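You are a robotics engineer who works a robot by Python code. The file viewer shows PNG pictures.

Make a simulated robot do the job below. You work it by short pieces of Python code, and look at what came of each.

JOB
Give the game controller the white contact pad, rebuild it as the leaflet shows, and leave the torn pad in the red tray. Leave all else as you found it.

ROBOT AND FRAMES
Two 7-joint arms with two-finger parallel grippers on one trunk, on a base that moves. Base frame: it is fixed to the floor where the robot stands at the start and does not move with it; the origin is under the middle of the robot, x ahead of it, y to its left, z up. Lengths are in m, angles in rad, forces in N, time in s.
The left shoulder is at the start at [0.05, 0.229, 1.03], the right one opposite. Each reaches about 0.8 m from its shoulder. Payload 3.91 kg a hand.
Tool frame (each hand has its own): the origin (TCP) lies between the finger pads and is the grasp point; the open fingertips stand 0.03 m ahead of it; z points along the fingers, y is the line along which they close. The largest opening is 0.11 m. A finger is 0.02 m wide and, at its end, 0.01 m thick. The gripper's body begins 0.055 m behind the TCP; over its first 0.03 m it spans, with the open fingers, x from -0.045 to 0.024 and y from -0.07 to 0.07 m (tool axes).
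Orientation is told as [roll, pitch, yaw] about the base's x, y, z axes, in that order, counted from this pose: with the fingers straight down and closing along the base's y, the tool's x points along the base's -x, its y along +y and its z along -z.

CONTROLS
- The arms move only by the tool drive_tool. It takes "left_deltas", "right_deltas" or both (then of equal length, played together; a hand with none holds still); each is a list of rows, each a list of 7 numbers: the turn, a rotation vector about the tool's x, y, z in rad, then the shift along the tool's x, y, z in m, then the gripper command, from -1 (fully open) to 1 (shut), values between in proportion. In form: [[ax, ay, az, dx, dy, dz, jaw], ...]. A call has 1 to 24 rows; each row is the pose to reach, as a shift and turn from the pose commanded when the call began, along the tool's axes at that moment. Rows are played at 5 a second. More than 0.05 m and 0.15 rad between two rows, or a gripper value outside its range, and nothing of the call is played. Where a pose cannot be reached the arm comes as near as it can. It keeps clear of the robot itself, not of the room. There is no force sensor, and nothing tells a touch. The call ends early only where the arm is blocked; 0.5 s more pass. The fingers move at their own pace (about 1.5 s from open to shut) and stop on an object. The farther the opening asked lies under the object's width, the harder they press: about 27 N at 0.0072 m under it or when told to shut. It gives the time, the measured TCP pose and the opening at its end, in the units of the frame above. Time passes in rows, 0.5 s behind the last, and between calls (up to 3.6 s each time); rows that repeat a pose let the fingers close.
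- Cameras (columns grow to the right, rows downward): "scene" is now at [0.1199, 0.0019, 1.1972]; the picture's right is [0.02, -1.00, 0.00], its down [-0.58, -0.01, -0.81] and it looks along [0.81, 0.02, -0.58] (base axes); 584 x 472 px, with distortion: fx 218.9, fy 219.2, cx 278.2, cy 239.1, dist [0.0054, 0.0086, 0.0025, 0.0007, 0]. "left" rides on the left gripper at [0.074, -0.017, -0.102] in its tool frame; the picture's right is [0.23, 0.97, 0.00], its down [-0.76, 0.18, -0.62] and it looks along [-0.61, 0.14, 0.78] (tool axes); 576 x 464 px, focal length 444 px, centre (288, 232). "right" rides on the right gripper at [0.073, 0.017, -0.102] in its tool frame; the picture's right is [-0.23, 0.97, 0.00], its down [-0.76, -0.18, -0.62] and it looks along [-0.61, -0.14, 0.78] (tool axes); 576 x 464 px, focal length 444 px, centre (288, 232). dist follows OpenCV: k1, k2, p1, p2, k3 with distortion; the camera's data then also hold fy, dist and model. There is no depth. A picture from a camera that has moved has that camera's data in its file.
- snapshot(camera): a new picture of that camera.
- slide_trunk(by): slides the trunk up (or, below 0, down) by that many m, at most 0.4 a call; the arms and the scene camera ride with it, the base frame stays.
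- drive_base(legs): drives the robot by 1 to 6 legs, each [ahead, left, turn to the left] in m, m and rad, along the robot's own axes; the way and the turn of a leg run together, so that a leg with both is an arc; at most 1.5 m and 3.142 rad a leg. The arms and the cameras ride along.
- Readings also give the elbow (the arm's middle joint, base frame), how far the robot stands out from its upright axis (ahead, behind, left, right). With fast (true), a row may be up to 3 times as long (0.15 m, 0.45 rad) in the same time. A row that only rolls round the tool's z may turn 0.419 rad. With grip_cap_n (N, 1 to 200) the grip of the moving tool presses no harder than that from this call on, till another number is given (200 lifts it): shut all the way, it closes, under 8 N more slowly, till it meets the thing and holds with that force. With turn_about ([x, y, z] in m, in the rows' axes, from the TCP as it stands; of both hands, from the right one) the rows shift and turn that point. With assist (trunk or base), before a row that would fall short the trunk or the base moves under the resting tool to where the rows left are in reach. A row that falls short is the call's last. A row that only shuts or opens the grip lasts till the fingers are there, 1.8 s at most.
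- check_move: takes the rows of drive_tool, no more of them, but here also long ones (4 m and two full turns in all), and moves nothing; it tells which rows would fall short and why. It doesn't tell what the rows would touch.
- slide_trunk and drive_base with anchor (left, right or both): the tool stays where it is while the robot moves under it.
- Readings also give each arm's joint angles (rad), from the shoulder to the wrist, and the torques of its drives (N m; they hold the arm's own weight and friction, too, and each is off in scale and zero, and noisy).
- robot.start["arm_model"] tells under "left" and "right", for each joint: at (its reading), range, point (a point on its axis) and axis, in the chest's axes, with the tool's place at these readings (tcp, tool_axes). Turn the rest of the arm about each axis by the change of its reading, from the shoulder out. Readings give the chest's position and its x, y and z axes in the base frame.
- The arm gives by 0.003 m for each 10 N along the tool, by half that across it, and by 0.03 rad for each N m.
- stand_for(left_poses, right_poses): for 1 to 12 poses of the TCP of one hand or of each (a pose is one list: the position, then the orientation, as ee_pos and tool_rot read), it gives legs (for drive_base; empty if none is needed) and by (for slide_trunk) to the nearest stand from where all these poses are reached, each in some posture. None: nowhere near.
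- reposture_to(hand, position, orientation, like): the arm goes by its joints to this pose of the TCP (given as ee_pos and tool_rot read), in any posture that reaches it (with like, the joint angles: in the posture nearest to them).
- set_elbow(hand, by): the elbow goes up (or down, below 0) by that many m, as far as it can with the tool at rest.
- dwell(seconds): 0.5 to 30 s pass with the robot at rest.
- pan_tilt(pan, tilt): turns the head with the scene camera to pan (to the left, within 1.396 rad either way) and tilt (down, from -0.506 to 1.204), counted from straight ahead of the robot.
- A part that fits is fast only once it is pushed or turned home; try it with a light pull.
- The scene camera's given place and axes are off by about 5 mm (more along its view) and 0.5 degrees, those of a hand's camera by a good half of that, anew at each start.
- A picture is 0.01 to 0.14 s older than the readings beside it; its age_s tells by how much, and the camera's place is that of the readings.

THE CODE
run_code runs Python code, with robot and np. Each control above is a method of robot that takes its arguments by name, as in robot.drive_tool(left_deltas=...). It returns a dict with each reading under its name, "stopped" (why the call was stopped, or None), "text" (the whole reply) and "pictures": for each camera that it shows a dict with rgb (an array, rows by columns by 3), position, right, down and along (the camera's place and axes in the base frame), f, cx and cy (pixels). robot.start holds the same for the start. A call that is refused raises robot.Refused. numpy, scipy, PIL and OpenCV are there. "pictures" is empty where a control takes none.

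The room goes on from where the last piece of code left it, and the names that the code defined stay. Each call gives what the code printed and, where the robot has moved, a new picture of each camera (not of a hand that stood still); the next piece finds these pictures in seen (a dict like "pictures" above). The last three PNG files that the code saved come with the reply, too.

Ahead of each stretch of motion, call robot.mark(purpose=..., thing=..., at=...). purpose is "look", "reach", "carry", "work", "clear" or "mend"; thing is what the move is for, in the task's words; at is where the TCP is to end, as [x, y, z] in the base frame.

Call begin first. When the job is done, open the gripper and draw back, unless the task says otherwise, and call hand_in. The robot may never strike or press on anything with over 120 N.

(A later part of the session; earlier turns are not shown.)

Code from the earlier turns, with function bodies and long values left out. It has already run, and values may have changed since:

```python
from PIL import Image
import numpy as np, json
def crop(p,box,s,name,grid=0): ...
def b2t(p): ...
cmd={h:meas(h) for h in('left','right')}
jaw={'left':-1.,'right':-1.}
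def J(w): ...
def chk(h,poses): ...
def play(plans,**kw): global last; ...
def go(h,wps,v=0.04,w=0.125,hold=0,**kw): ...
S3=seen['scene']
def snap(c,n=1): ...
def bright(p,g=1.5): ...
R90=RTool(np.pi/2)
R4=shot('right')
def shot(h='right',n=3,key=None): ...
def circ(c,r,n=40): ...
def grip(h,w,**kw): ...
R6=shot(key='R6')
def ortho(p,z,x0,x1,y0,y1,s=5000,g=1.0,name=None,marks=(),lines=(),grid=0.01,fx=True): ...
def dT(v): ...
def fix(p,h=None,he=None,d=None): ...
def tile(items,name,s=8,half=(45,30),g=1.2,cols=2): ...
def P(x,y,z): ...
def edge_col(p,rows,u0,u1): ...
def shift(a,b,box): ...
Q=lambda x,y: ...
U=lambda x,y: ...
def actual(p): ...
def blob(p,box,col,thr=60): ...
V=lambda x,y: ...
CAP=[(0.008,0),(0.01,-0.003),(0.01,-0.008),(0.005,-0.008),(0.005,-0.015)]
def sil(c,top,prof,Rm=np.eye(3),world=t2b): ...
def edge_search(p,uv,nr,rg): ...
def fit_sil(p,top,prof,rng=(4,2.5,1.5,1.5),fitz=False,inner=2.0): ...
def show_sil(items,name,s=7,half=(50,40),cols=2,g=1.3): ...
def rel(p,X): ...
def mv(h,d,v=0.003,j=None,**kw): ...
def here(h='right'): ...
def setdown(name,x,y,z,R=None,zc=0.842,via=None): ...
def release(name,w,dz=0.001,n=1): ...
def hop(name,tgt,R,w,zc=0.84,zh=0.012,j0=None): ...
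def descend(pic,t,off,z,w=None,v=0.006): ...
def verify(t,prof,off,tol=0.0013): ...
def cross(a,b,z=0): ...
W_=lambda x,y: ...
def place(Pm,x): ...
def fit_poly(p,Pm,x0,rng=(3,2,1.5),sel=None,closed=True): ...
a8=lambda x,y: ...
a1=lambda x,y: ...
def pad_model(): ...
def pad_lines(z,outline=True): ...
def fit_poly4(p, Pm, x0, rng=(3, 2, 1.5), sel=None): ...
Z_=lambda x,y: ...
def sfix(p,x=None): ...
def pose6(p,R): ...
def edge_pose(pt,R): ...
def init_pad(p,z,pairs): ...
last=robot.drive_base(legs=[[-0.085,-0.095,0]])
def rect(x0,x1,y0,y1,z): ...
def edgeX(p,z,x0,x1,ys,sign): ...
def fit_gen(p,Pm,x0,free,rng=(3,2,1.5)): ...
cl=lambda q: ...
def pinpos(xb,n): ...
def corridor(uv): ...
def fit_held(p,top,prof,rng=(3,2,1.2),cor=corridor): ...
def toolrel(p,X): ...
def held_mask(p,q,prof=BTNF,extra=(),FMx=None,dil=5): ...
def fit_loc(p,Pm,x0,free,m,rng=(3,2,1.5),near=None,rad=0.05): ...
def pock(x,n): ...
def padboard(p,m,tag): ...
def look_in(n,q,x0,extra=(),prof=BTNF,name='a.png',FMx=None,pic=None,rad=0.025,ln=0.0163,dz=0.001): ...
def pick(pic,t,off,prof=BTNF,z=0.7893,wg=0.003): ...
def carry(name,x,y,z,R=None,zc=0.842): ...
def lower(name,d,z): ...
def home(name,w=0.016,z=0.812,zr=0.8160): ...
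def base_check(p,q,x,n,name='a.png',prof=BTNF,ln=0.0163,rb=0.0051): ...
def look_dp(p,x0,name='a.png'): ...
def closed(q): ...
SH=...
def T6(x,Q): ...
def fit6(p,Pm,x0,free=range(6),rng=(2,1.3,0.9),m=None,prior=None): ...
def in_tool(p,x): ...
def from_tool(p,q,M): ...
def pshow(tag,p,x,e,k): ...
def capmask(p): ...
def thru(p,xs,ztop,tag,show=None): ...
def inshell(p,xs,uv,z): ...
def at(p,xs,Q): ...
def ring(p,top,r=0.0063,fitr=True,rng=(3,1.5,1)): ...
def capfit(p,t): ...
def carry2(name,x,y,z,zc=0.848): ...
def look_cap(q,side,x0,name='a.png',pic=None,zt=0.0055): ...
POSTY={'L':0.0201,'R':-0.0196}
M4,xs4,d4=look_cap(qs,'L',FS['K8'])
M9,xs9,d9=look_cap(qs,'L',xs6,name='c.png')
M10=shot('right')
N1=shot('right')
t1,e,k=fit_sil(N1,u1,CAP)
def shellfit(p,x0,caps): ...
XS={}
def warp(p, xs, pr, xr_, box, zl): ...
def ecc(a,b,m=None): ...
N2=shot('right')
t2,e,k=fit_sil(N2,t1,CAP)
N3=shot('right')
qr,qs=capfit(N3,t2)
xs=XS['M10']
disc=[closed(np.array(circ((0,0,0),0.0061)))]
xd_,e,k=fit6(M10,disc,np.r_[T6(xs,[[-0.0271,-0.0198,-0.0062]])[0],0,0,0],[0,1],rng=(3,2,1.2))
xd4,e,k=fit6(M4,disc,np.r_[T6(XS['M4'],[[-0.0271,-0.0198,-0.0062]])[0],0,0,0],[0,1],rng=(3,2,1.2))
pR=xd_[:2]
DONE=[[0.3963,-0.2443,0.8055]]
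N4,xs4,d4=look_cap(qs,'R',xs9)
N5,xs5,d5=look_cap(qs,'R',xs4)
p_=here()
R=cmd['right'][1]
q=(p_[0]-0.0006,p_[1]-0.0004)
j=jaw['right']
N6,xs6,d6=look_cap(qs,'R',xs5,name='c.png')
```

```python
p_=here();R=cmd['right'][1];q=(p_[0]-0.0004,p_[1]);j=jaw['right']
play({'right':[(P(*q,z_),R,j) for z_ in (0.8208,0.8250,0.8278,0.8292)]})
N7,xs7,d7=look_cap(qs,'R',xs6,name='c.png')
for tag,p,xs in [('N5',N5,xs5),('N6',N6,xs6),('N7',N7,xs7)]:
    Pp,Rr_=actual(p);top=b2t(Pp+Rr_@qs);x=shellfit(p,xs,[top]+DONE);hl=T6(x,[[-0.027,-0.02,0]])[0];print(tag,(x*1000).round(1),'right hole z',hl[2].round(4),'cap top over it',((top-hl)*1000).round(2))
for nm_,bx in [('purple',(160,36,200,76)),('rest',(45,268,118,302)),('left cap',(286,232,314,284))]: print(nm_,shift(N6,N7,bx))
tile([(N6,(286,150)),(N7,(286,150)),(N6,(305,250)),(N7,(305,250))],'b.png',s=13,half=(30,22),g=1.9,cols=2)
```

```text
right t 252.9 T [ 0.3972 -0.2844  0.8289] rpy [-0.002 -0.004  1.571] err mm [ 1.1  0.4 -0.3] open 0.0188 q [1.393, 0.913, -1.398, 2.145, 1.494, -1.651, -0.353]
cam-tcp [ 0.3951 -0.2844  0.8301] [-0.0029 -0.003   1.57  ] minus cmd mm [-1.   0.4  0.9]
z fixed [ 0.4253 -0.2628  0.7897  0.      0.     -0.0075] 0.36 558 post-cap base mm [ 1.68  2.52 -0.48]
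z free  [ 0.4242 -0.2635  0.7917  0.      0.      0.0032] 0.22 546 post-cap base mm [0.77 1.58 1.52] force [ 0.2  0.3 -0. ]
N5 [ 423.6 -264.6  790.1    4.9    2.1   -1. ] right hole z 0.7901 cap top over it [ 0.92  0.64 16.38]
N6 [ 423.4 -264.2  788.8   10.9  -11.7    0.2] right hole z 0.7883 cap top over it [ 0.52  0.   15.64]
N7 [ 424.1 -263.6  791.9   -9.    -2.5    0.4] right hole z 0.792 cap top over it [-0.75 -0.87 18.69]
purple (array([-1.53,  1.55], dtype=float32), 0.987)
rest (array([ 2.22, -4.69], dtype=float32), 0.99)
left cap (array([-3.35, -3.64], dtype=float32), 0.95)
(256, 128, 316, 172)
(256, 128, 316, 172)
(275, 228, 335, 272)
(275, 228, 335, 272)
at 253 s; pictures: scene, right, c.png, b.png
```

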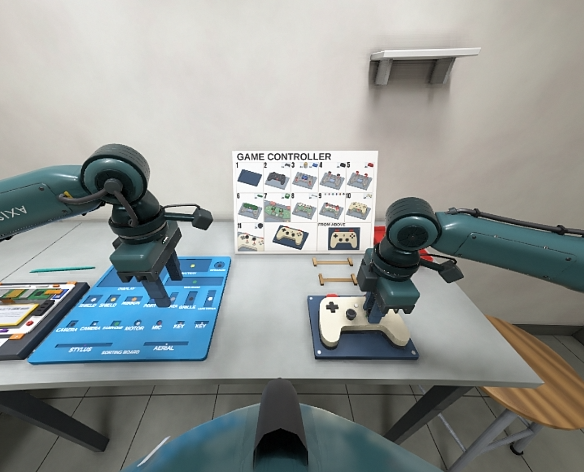

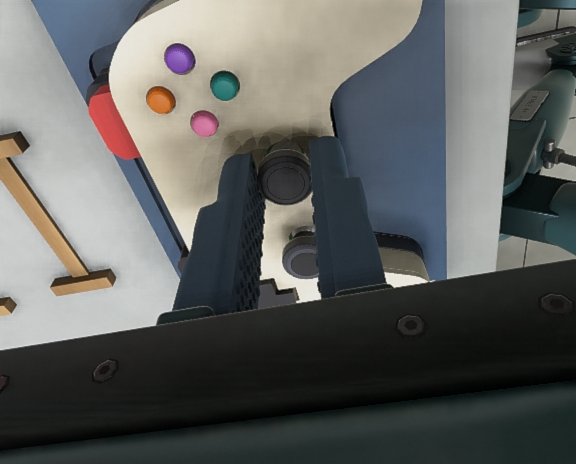

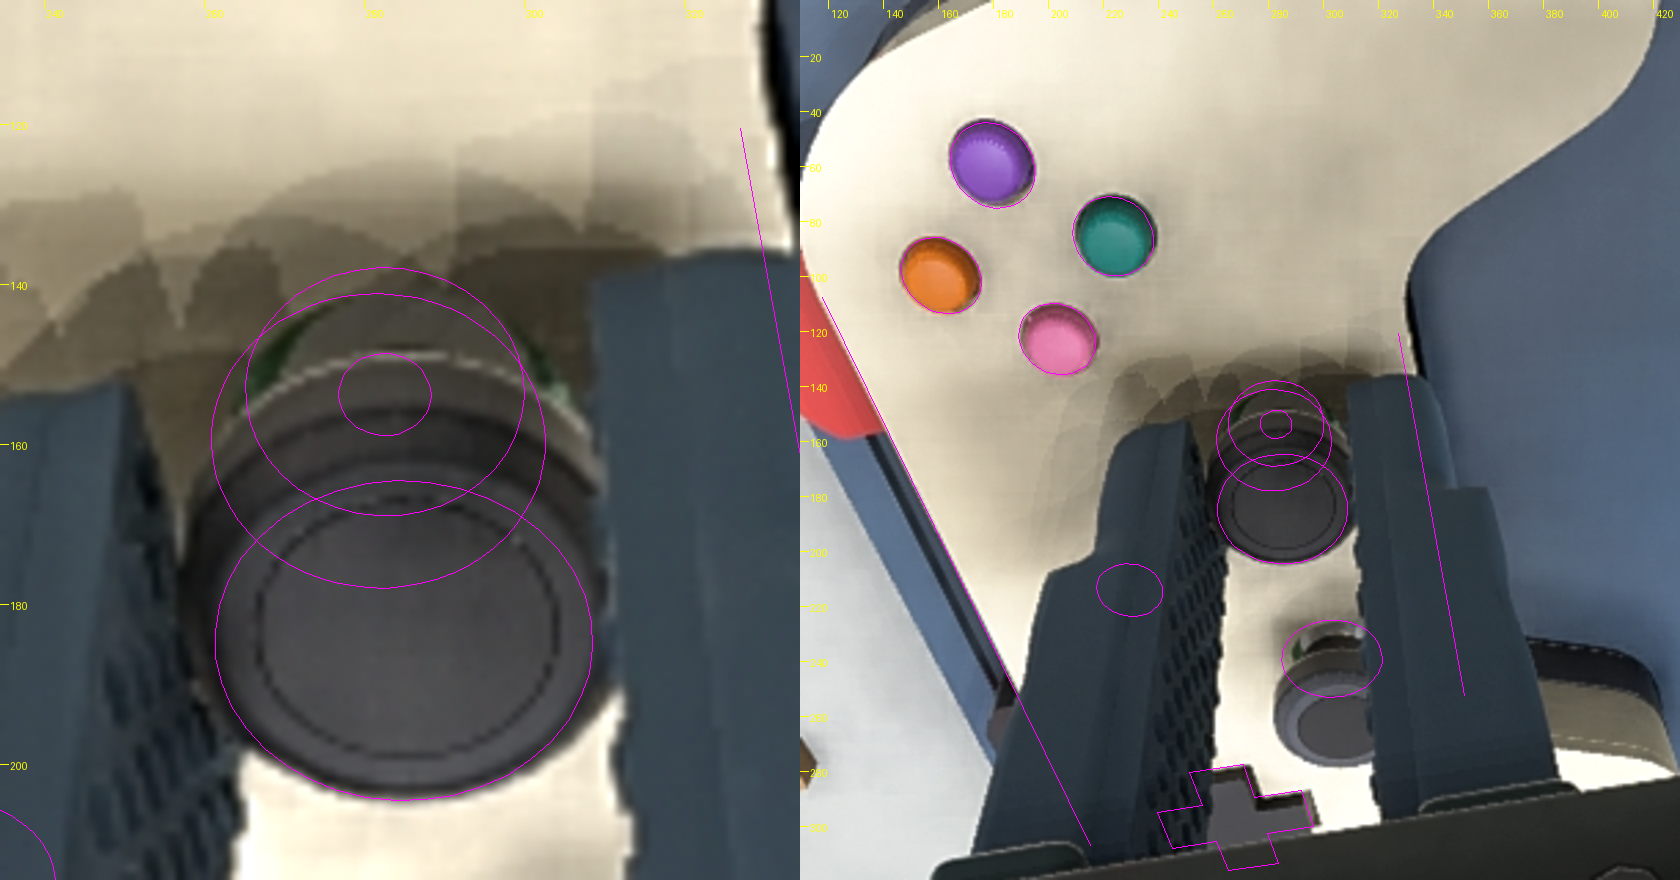

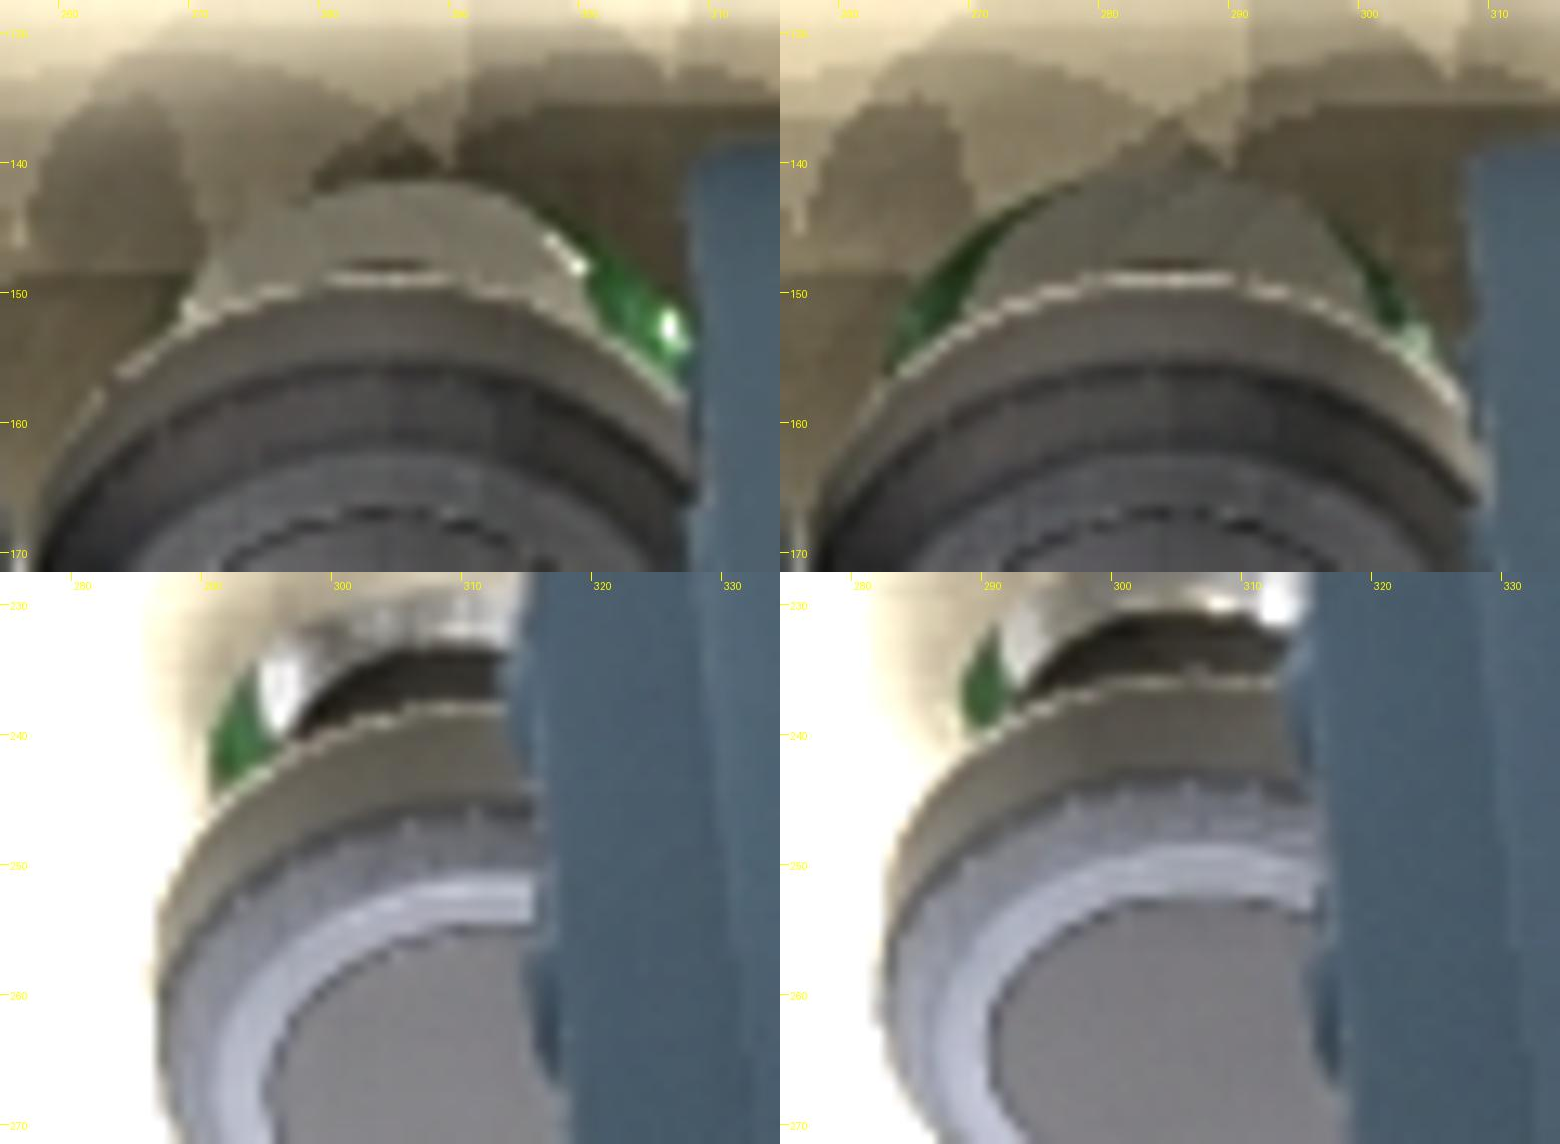

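```python
p_=here();R=cmd['right'][1];j=jaw['right'];q=(p_[0]+0.0001,p_[1]-0.0003)
play({'right':[(P(*q,z_),R,j) for z_ in (0.8262,0.8228,0.8195)]})
N8,xs8,d8=look_cap(qs,'R',xs6,name='c.png')
robot.mark(purpose="clear",thing="right stick cap",at=P(0.41,-0.37,0.95).tolist())
play({'right':[(P(*q,0.8232),R,j),(P(*q,0.8240),R,J(0.032)),(P(*q,0.8246),R,J(0.032))]})
N9=shot('right')
print(chk('right',[(P(0.41,-0.37,0.95),R90)]))
go('right',[(P(*q,0.842),None,J(0.036),0.012),(P(q[0]+0.002,q[1]-0.01,0.875),None,J(0.06),0.025),(P(0.41,-0.37,0.95),None,-1)],v=0.035)
N10=shot('right',n=5)
crop(bright(N10,1.15),(120,0,470,330),3.2,'a.png')
sE=snap('scene',5); crop(sE,(280,210,470,380),6,'b.png')
```

```text
right t 253.9 T [ 0.3966 -0.2852  0.8226] rpy [-0.008 -0.002  1.572] err mm [ 0.4 -0.1  3.1] open 0.0188 q [1.381, 0.913, -1.403, 2.143, 1.477, -1.642, -0.356]
cam-tcp [ 0.3961 -0.2841  0.8229] [-0.0053 -0.0021  1.5711] minus cmd mm [-0.1  1.   3.4]
z fixed [ 0.4235 -0.2649  0.7897  0.      0.     -0.003 ] 0.25 508 post-cap base mm [-0.33  0.62  6.23]
z free  [ 0.4239 -0.2646  0.7889  0.      0.     -0.0032] 0.2 513 post-cap base mm [0.03 0.91 5.38] force [ 1.4  0.5 -9.7]
right t 254.8 T [ 0.396  -0.2832  0.8241] rpy [ 0.001 -0.003  1.571] err mm [-0.2  1.8 -0.5] open 0.0317 q [1.381, 0.911, -1.403, 2.138, 1.485, -1.646, -0.36]
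cam-tcp [ 0.3963 -0.2852  0.8235] [ 0.0033 -0.0038  1.5714] minus cmd mm [ 0.1 -0.1 -1.1]
every row is in reach
right t 256.6 T [ 0.4102 -0.3705  0.9491] rpy [0.001 0.    1.571] err mm [ 0.2 -0.5 -0.9] open 0.1101 q [1.597, 1.087, -1.23, 2.019, 1.745, -1.892, -0.611]
cam-tcp [ 0.4087 -0.3704  0.9494] [0.0001 0.0024 1.5713] minus cmd mm [-1.3 -0.4 -0.6]
at 257 s; pictures: scene, right, c.png, a.png, b.png
```

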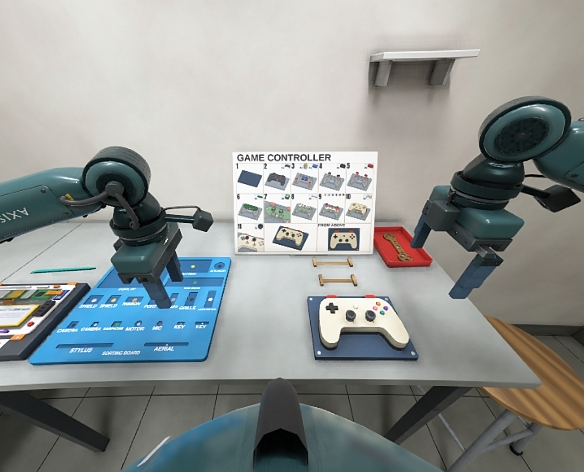

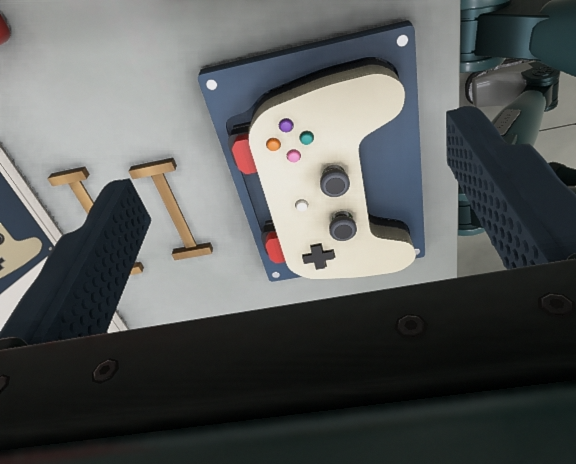

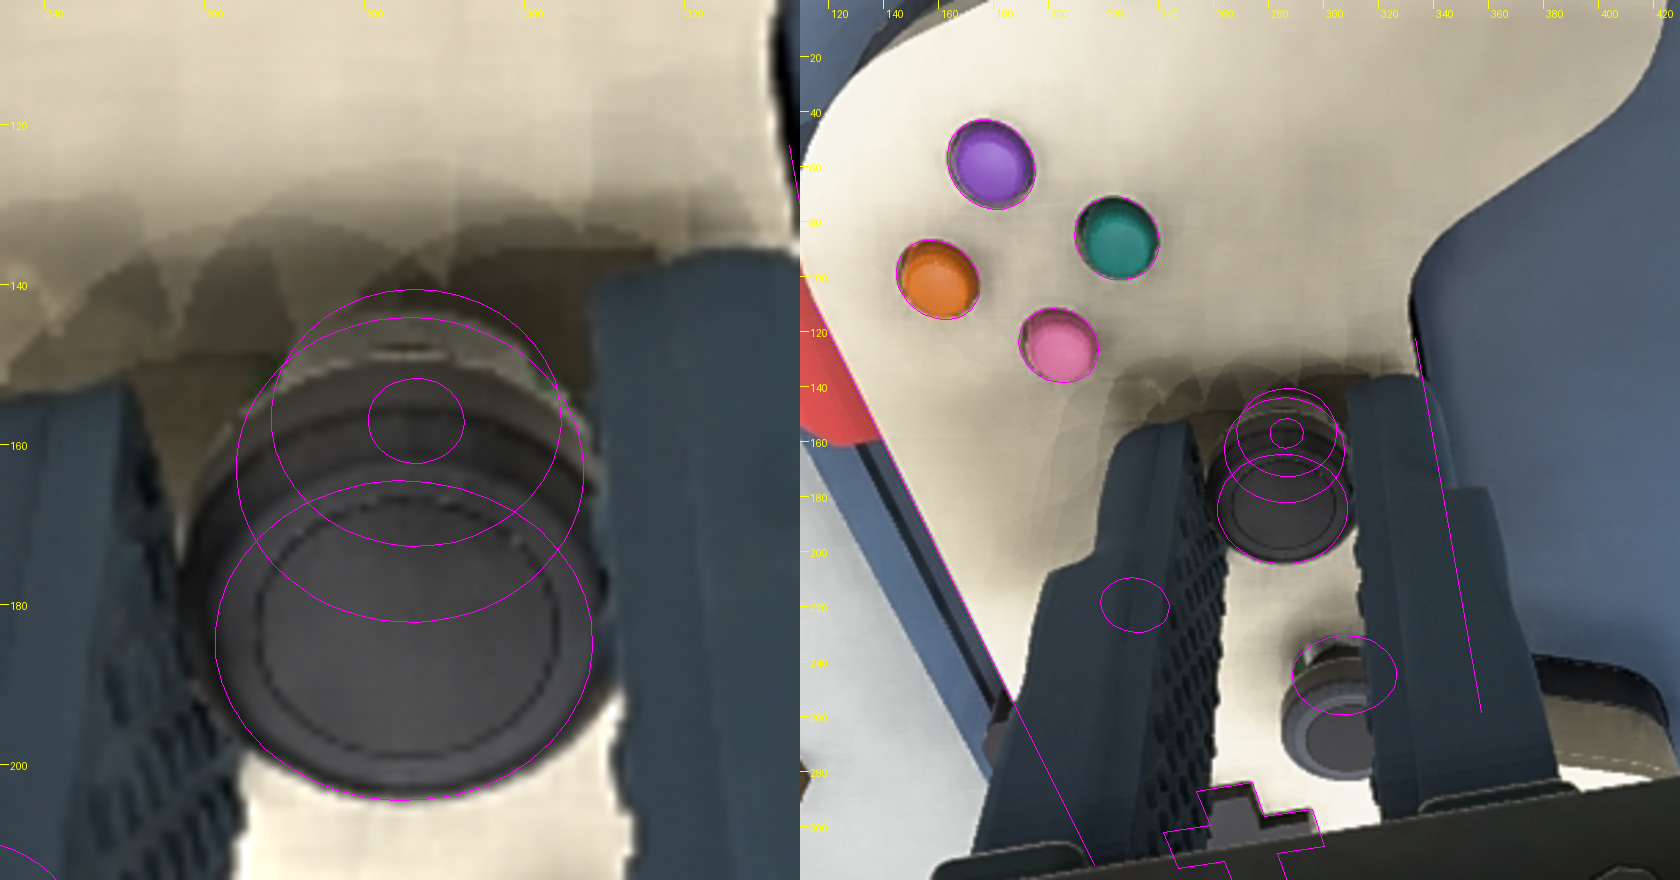

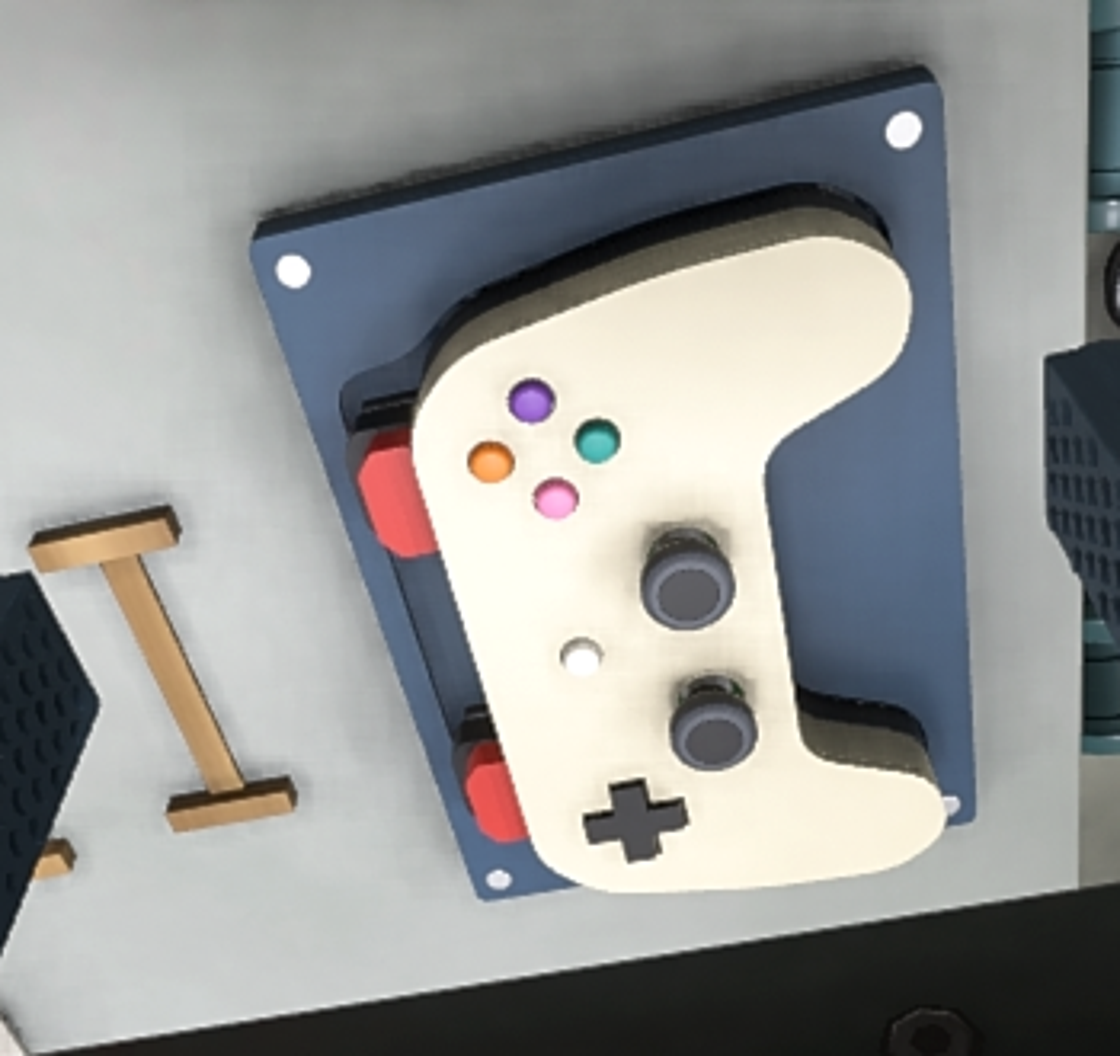

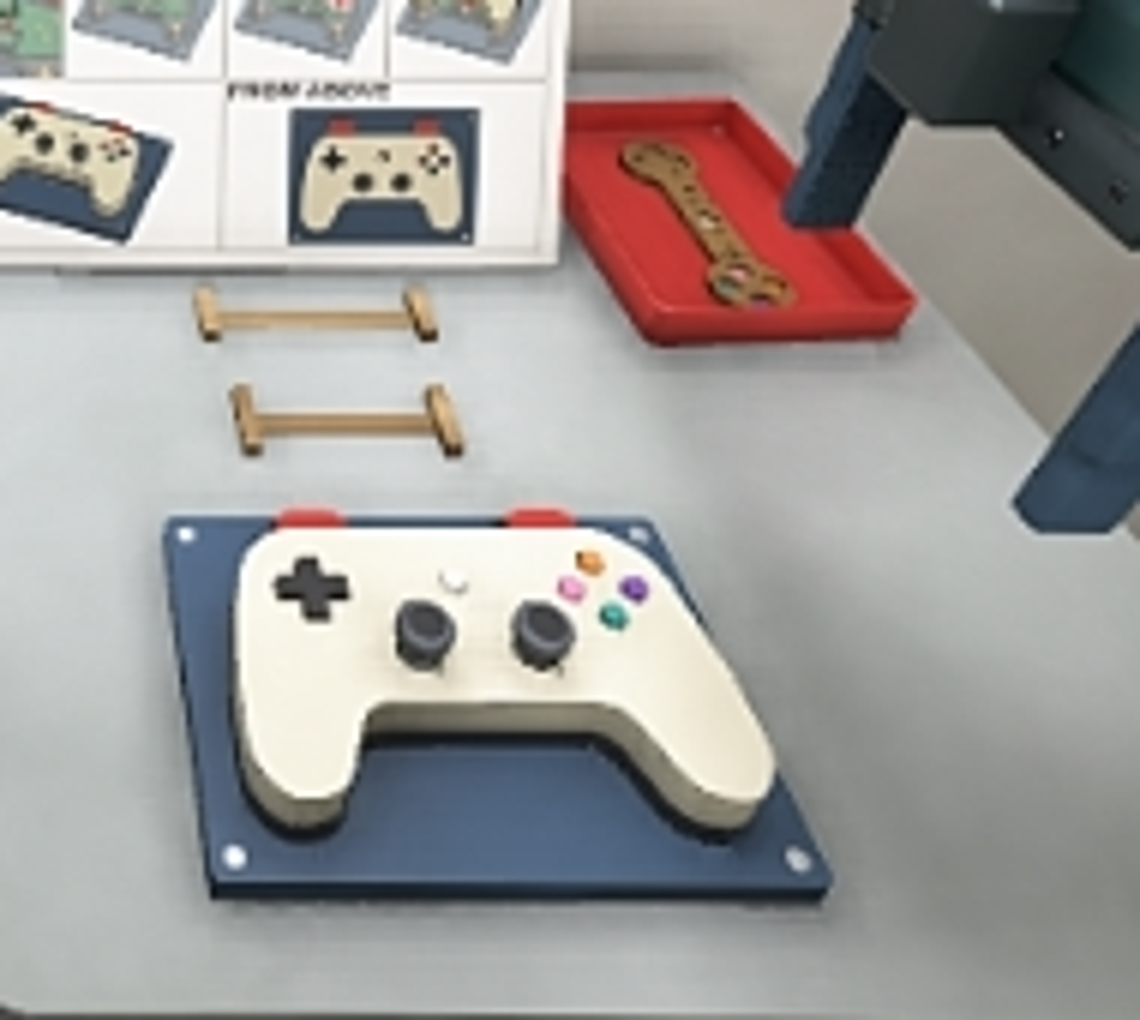

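```python
def caps_in(p,tag):
    x0=[0.4235,-0.2645,0.7897,0,0,0];m=capmask(p)
    x,e,k=fit6(p,SH,x0,[0,1,5],rng=(4,3,2),m=m);x,e,k=fit6(p,SH,x,[0,1,2,5],rng=(1.5,1),m=m);print(tag,'shell',(x*1000).round(1),e)
    for n,Y in(('R',-0.02),('L',0.02)):
        t0=T6(x,[[-0.027,Y,0.0158]])[0];t,e,k=fit_sil(p,t0,CAP,rng=(3,2,1.2));print('  cap',n,((t-x[:3])*1000).round(2),e,k)
    return x
for tag,p in [('start R4',R4),('N9',N9),('N10',N10)]:
    try: caps_in(p,tag)
    except Exception as ex: print(tag,ex)
s0=robot.start['pictures']['scene']
print([ (n,globals()[n]['position'].round(3) if hasattr(globals()[n]['position'],'round') else globals()[n]['position']) for n in ('S1','S2','S3')], sE['position'])
a=ortho(S3,0.755,0.28,0.86,-0.65,0.55,s=1300,fx=False);b=ortho(sE,0.755,0.28,0.86,-0.65,0.55,s=1300,fx=False)
Image.fromarray(np.vstack([a,b])).save('a.png')
W=Image.new('RGB',(1600,800))
for i,p in enumerate([R4,N10]): W.paste(Image.fromarray(ortho(p,0.7897,0.32,0.48,-0.345,-0.185,s=5000)[:800,:800]),(800*i,0))
W.save('b.png')
```

```text
start R4 shell [ 422.8 -265.9  791.9    0.     0.    -1.8] 0.16
  cap R [-26.94 -20.04  15.8 ] 0.22 131
  cap L [-26.87  19.81  15.8 ] 0.32 114
N9 shell [ 423.2 -263.4  789.8    0.     0.    -5. ] 0.2
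  cap R [-27.11 -20.25  15.8 ] 0.2 167
  cap L [-26.49  19.57  15.8 ] 0.41 141
N10 shell [ 423.1 -265.4  791.2    0.     0.    -4. ] 0.18
  cap R [-27.08 -20.39  15.8 ] 0.22 86
  cap L [-26.41  19.3   15.8 ] 0.26 79
[('S1', array([ 0.098, -0.018,  1.166])), ('S2', array([ 0.514, -0.082,  1.195])), ('S3', array([ 0.514, -0.082,  1.192]))] [ 0.5119 -0.181   1.1956]
at 257 s; pictures: a.png, b.png
```

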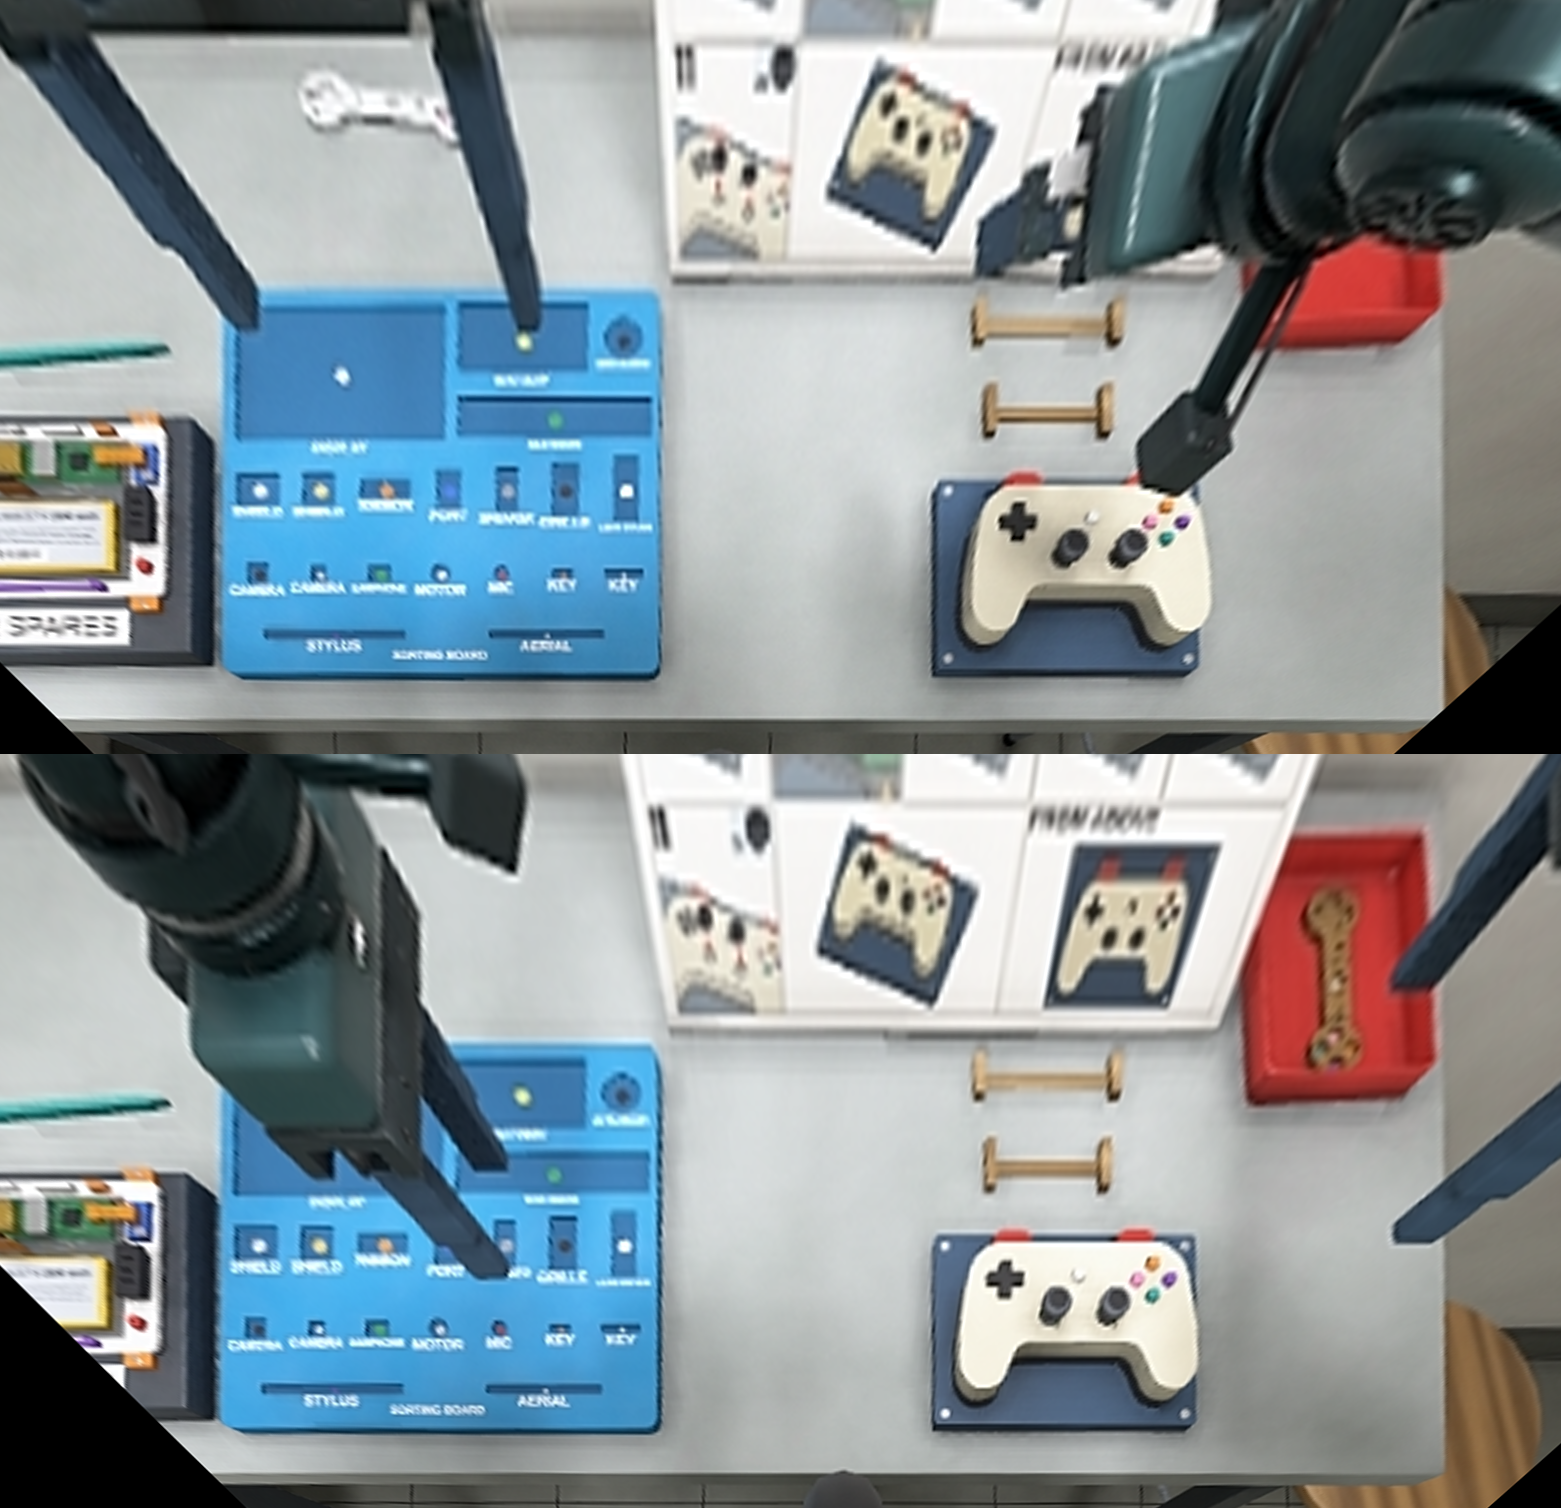

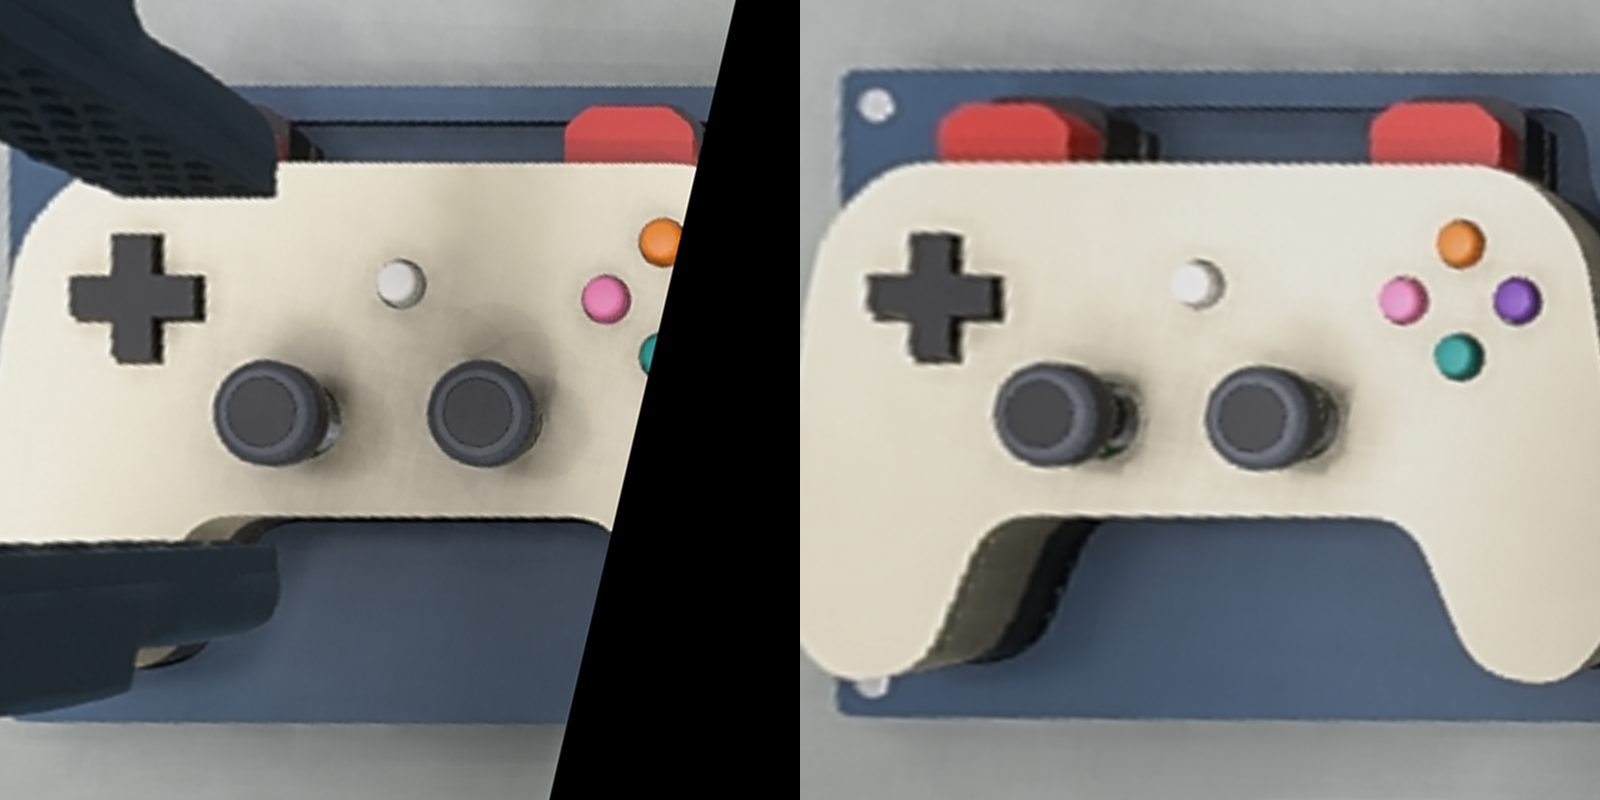

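Request:
hand_in()

```text
Handed in.
```

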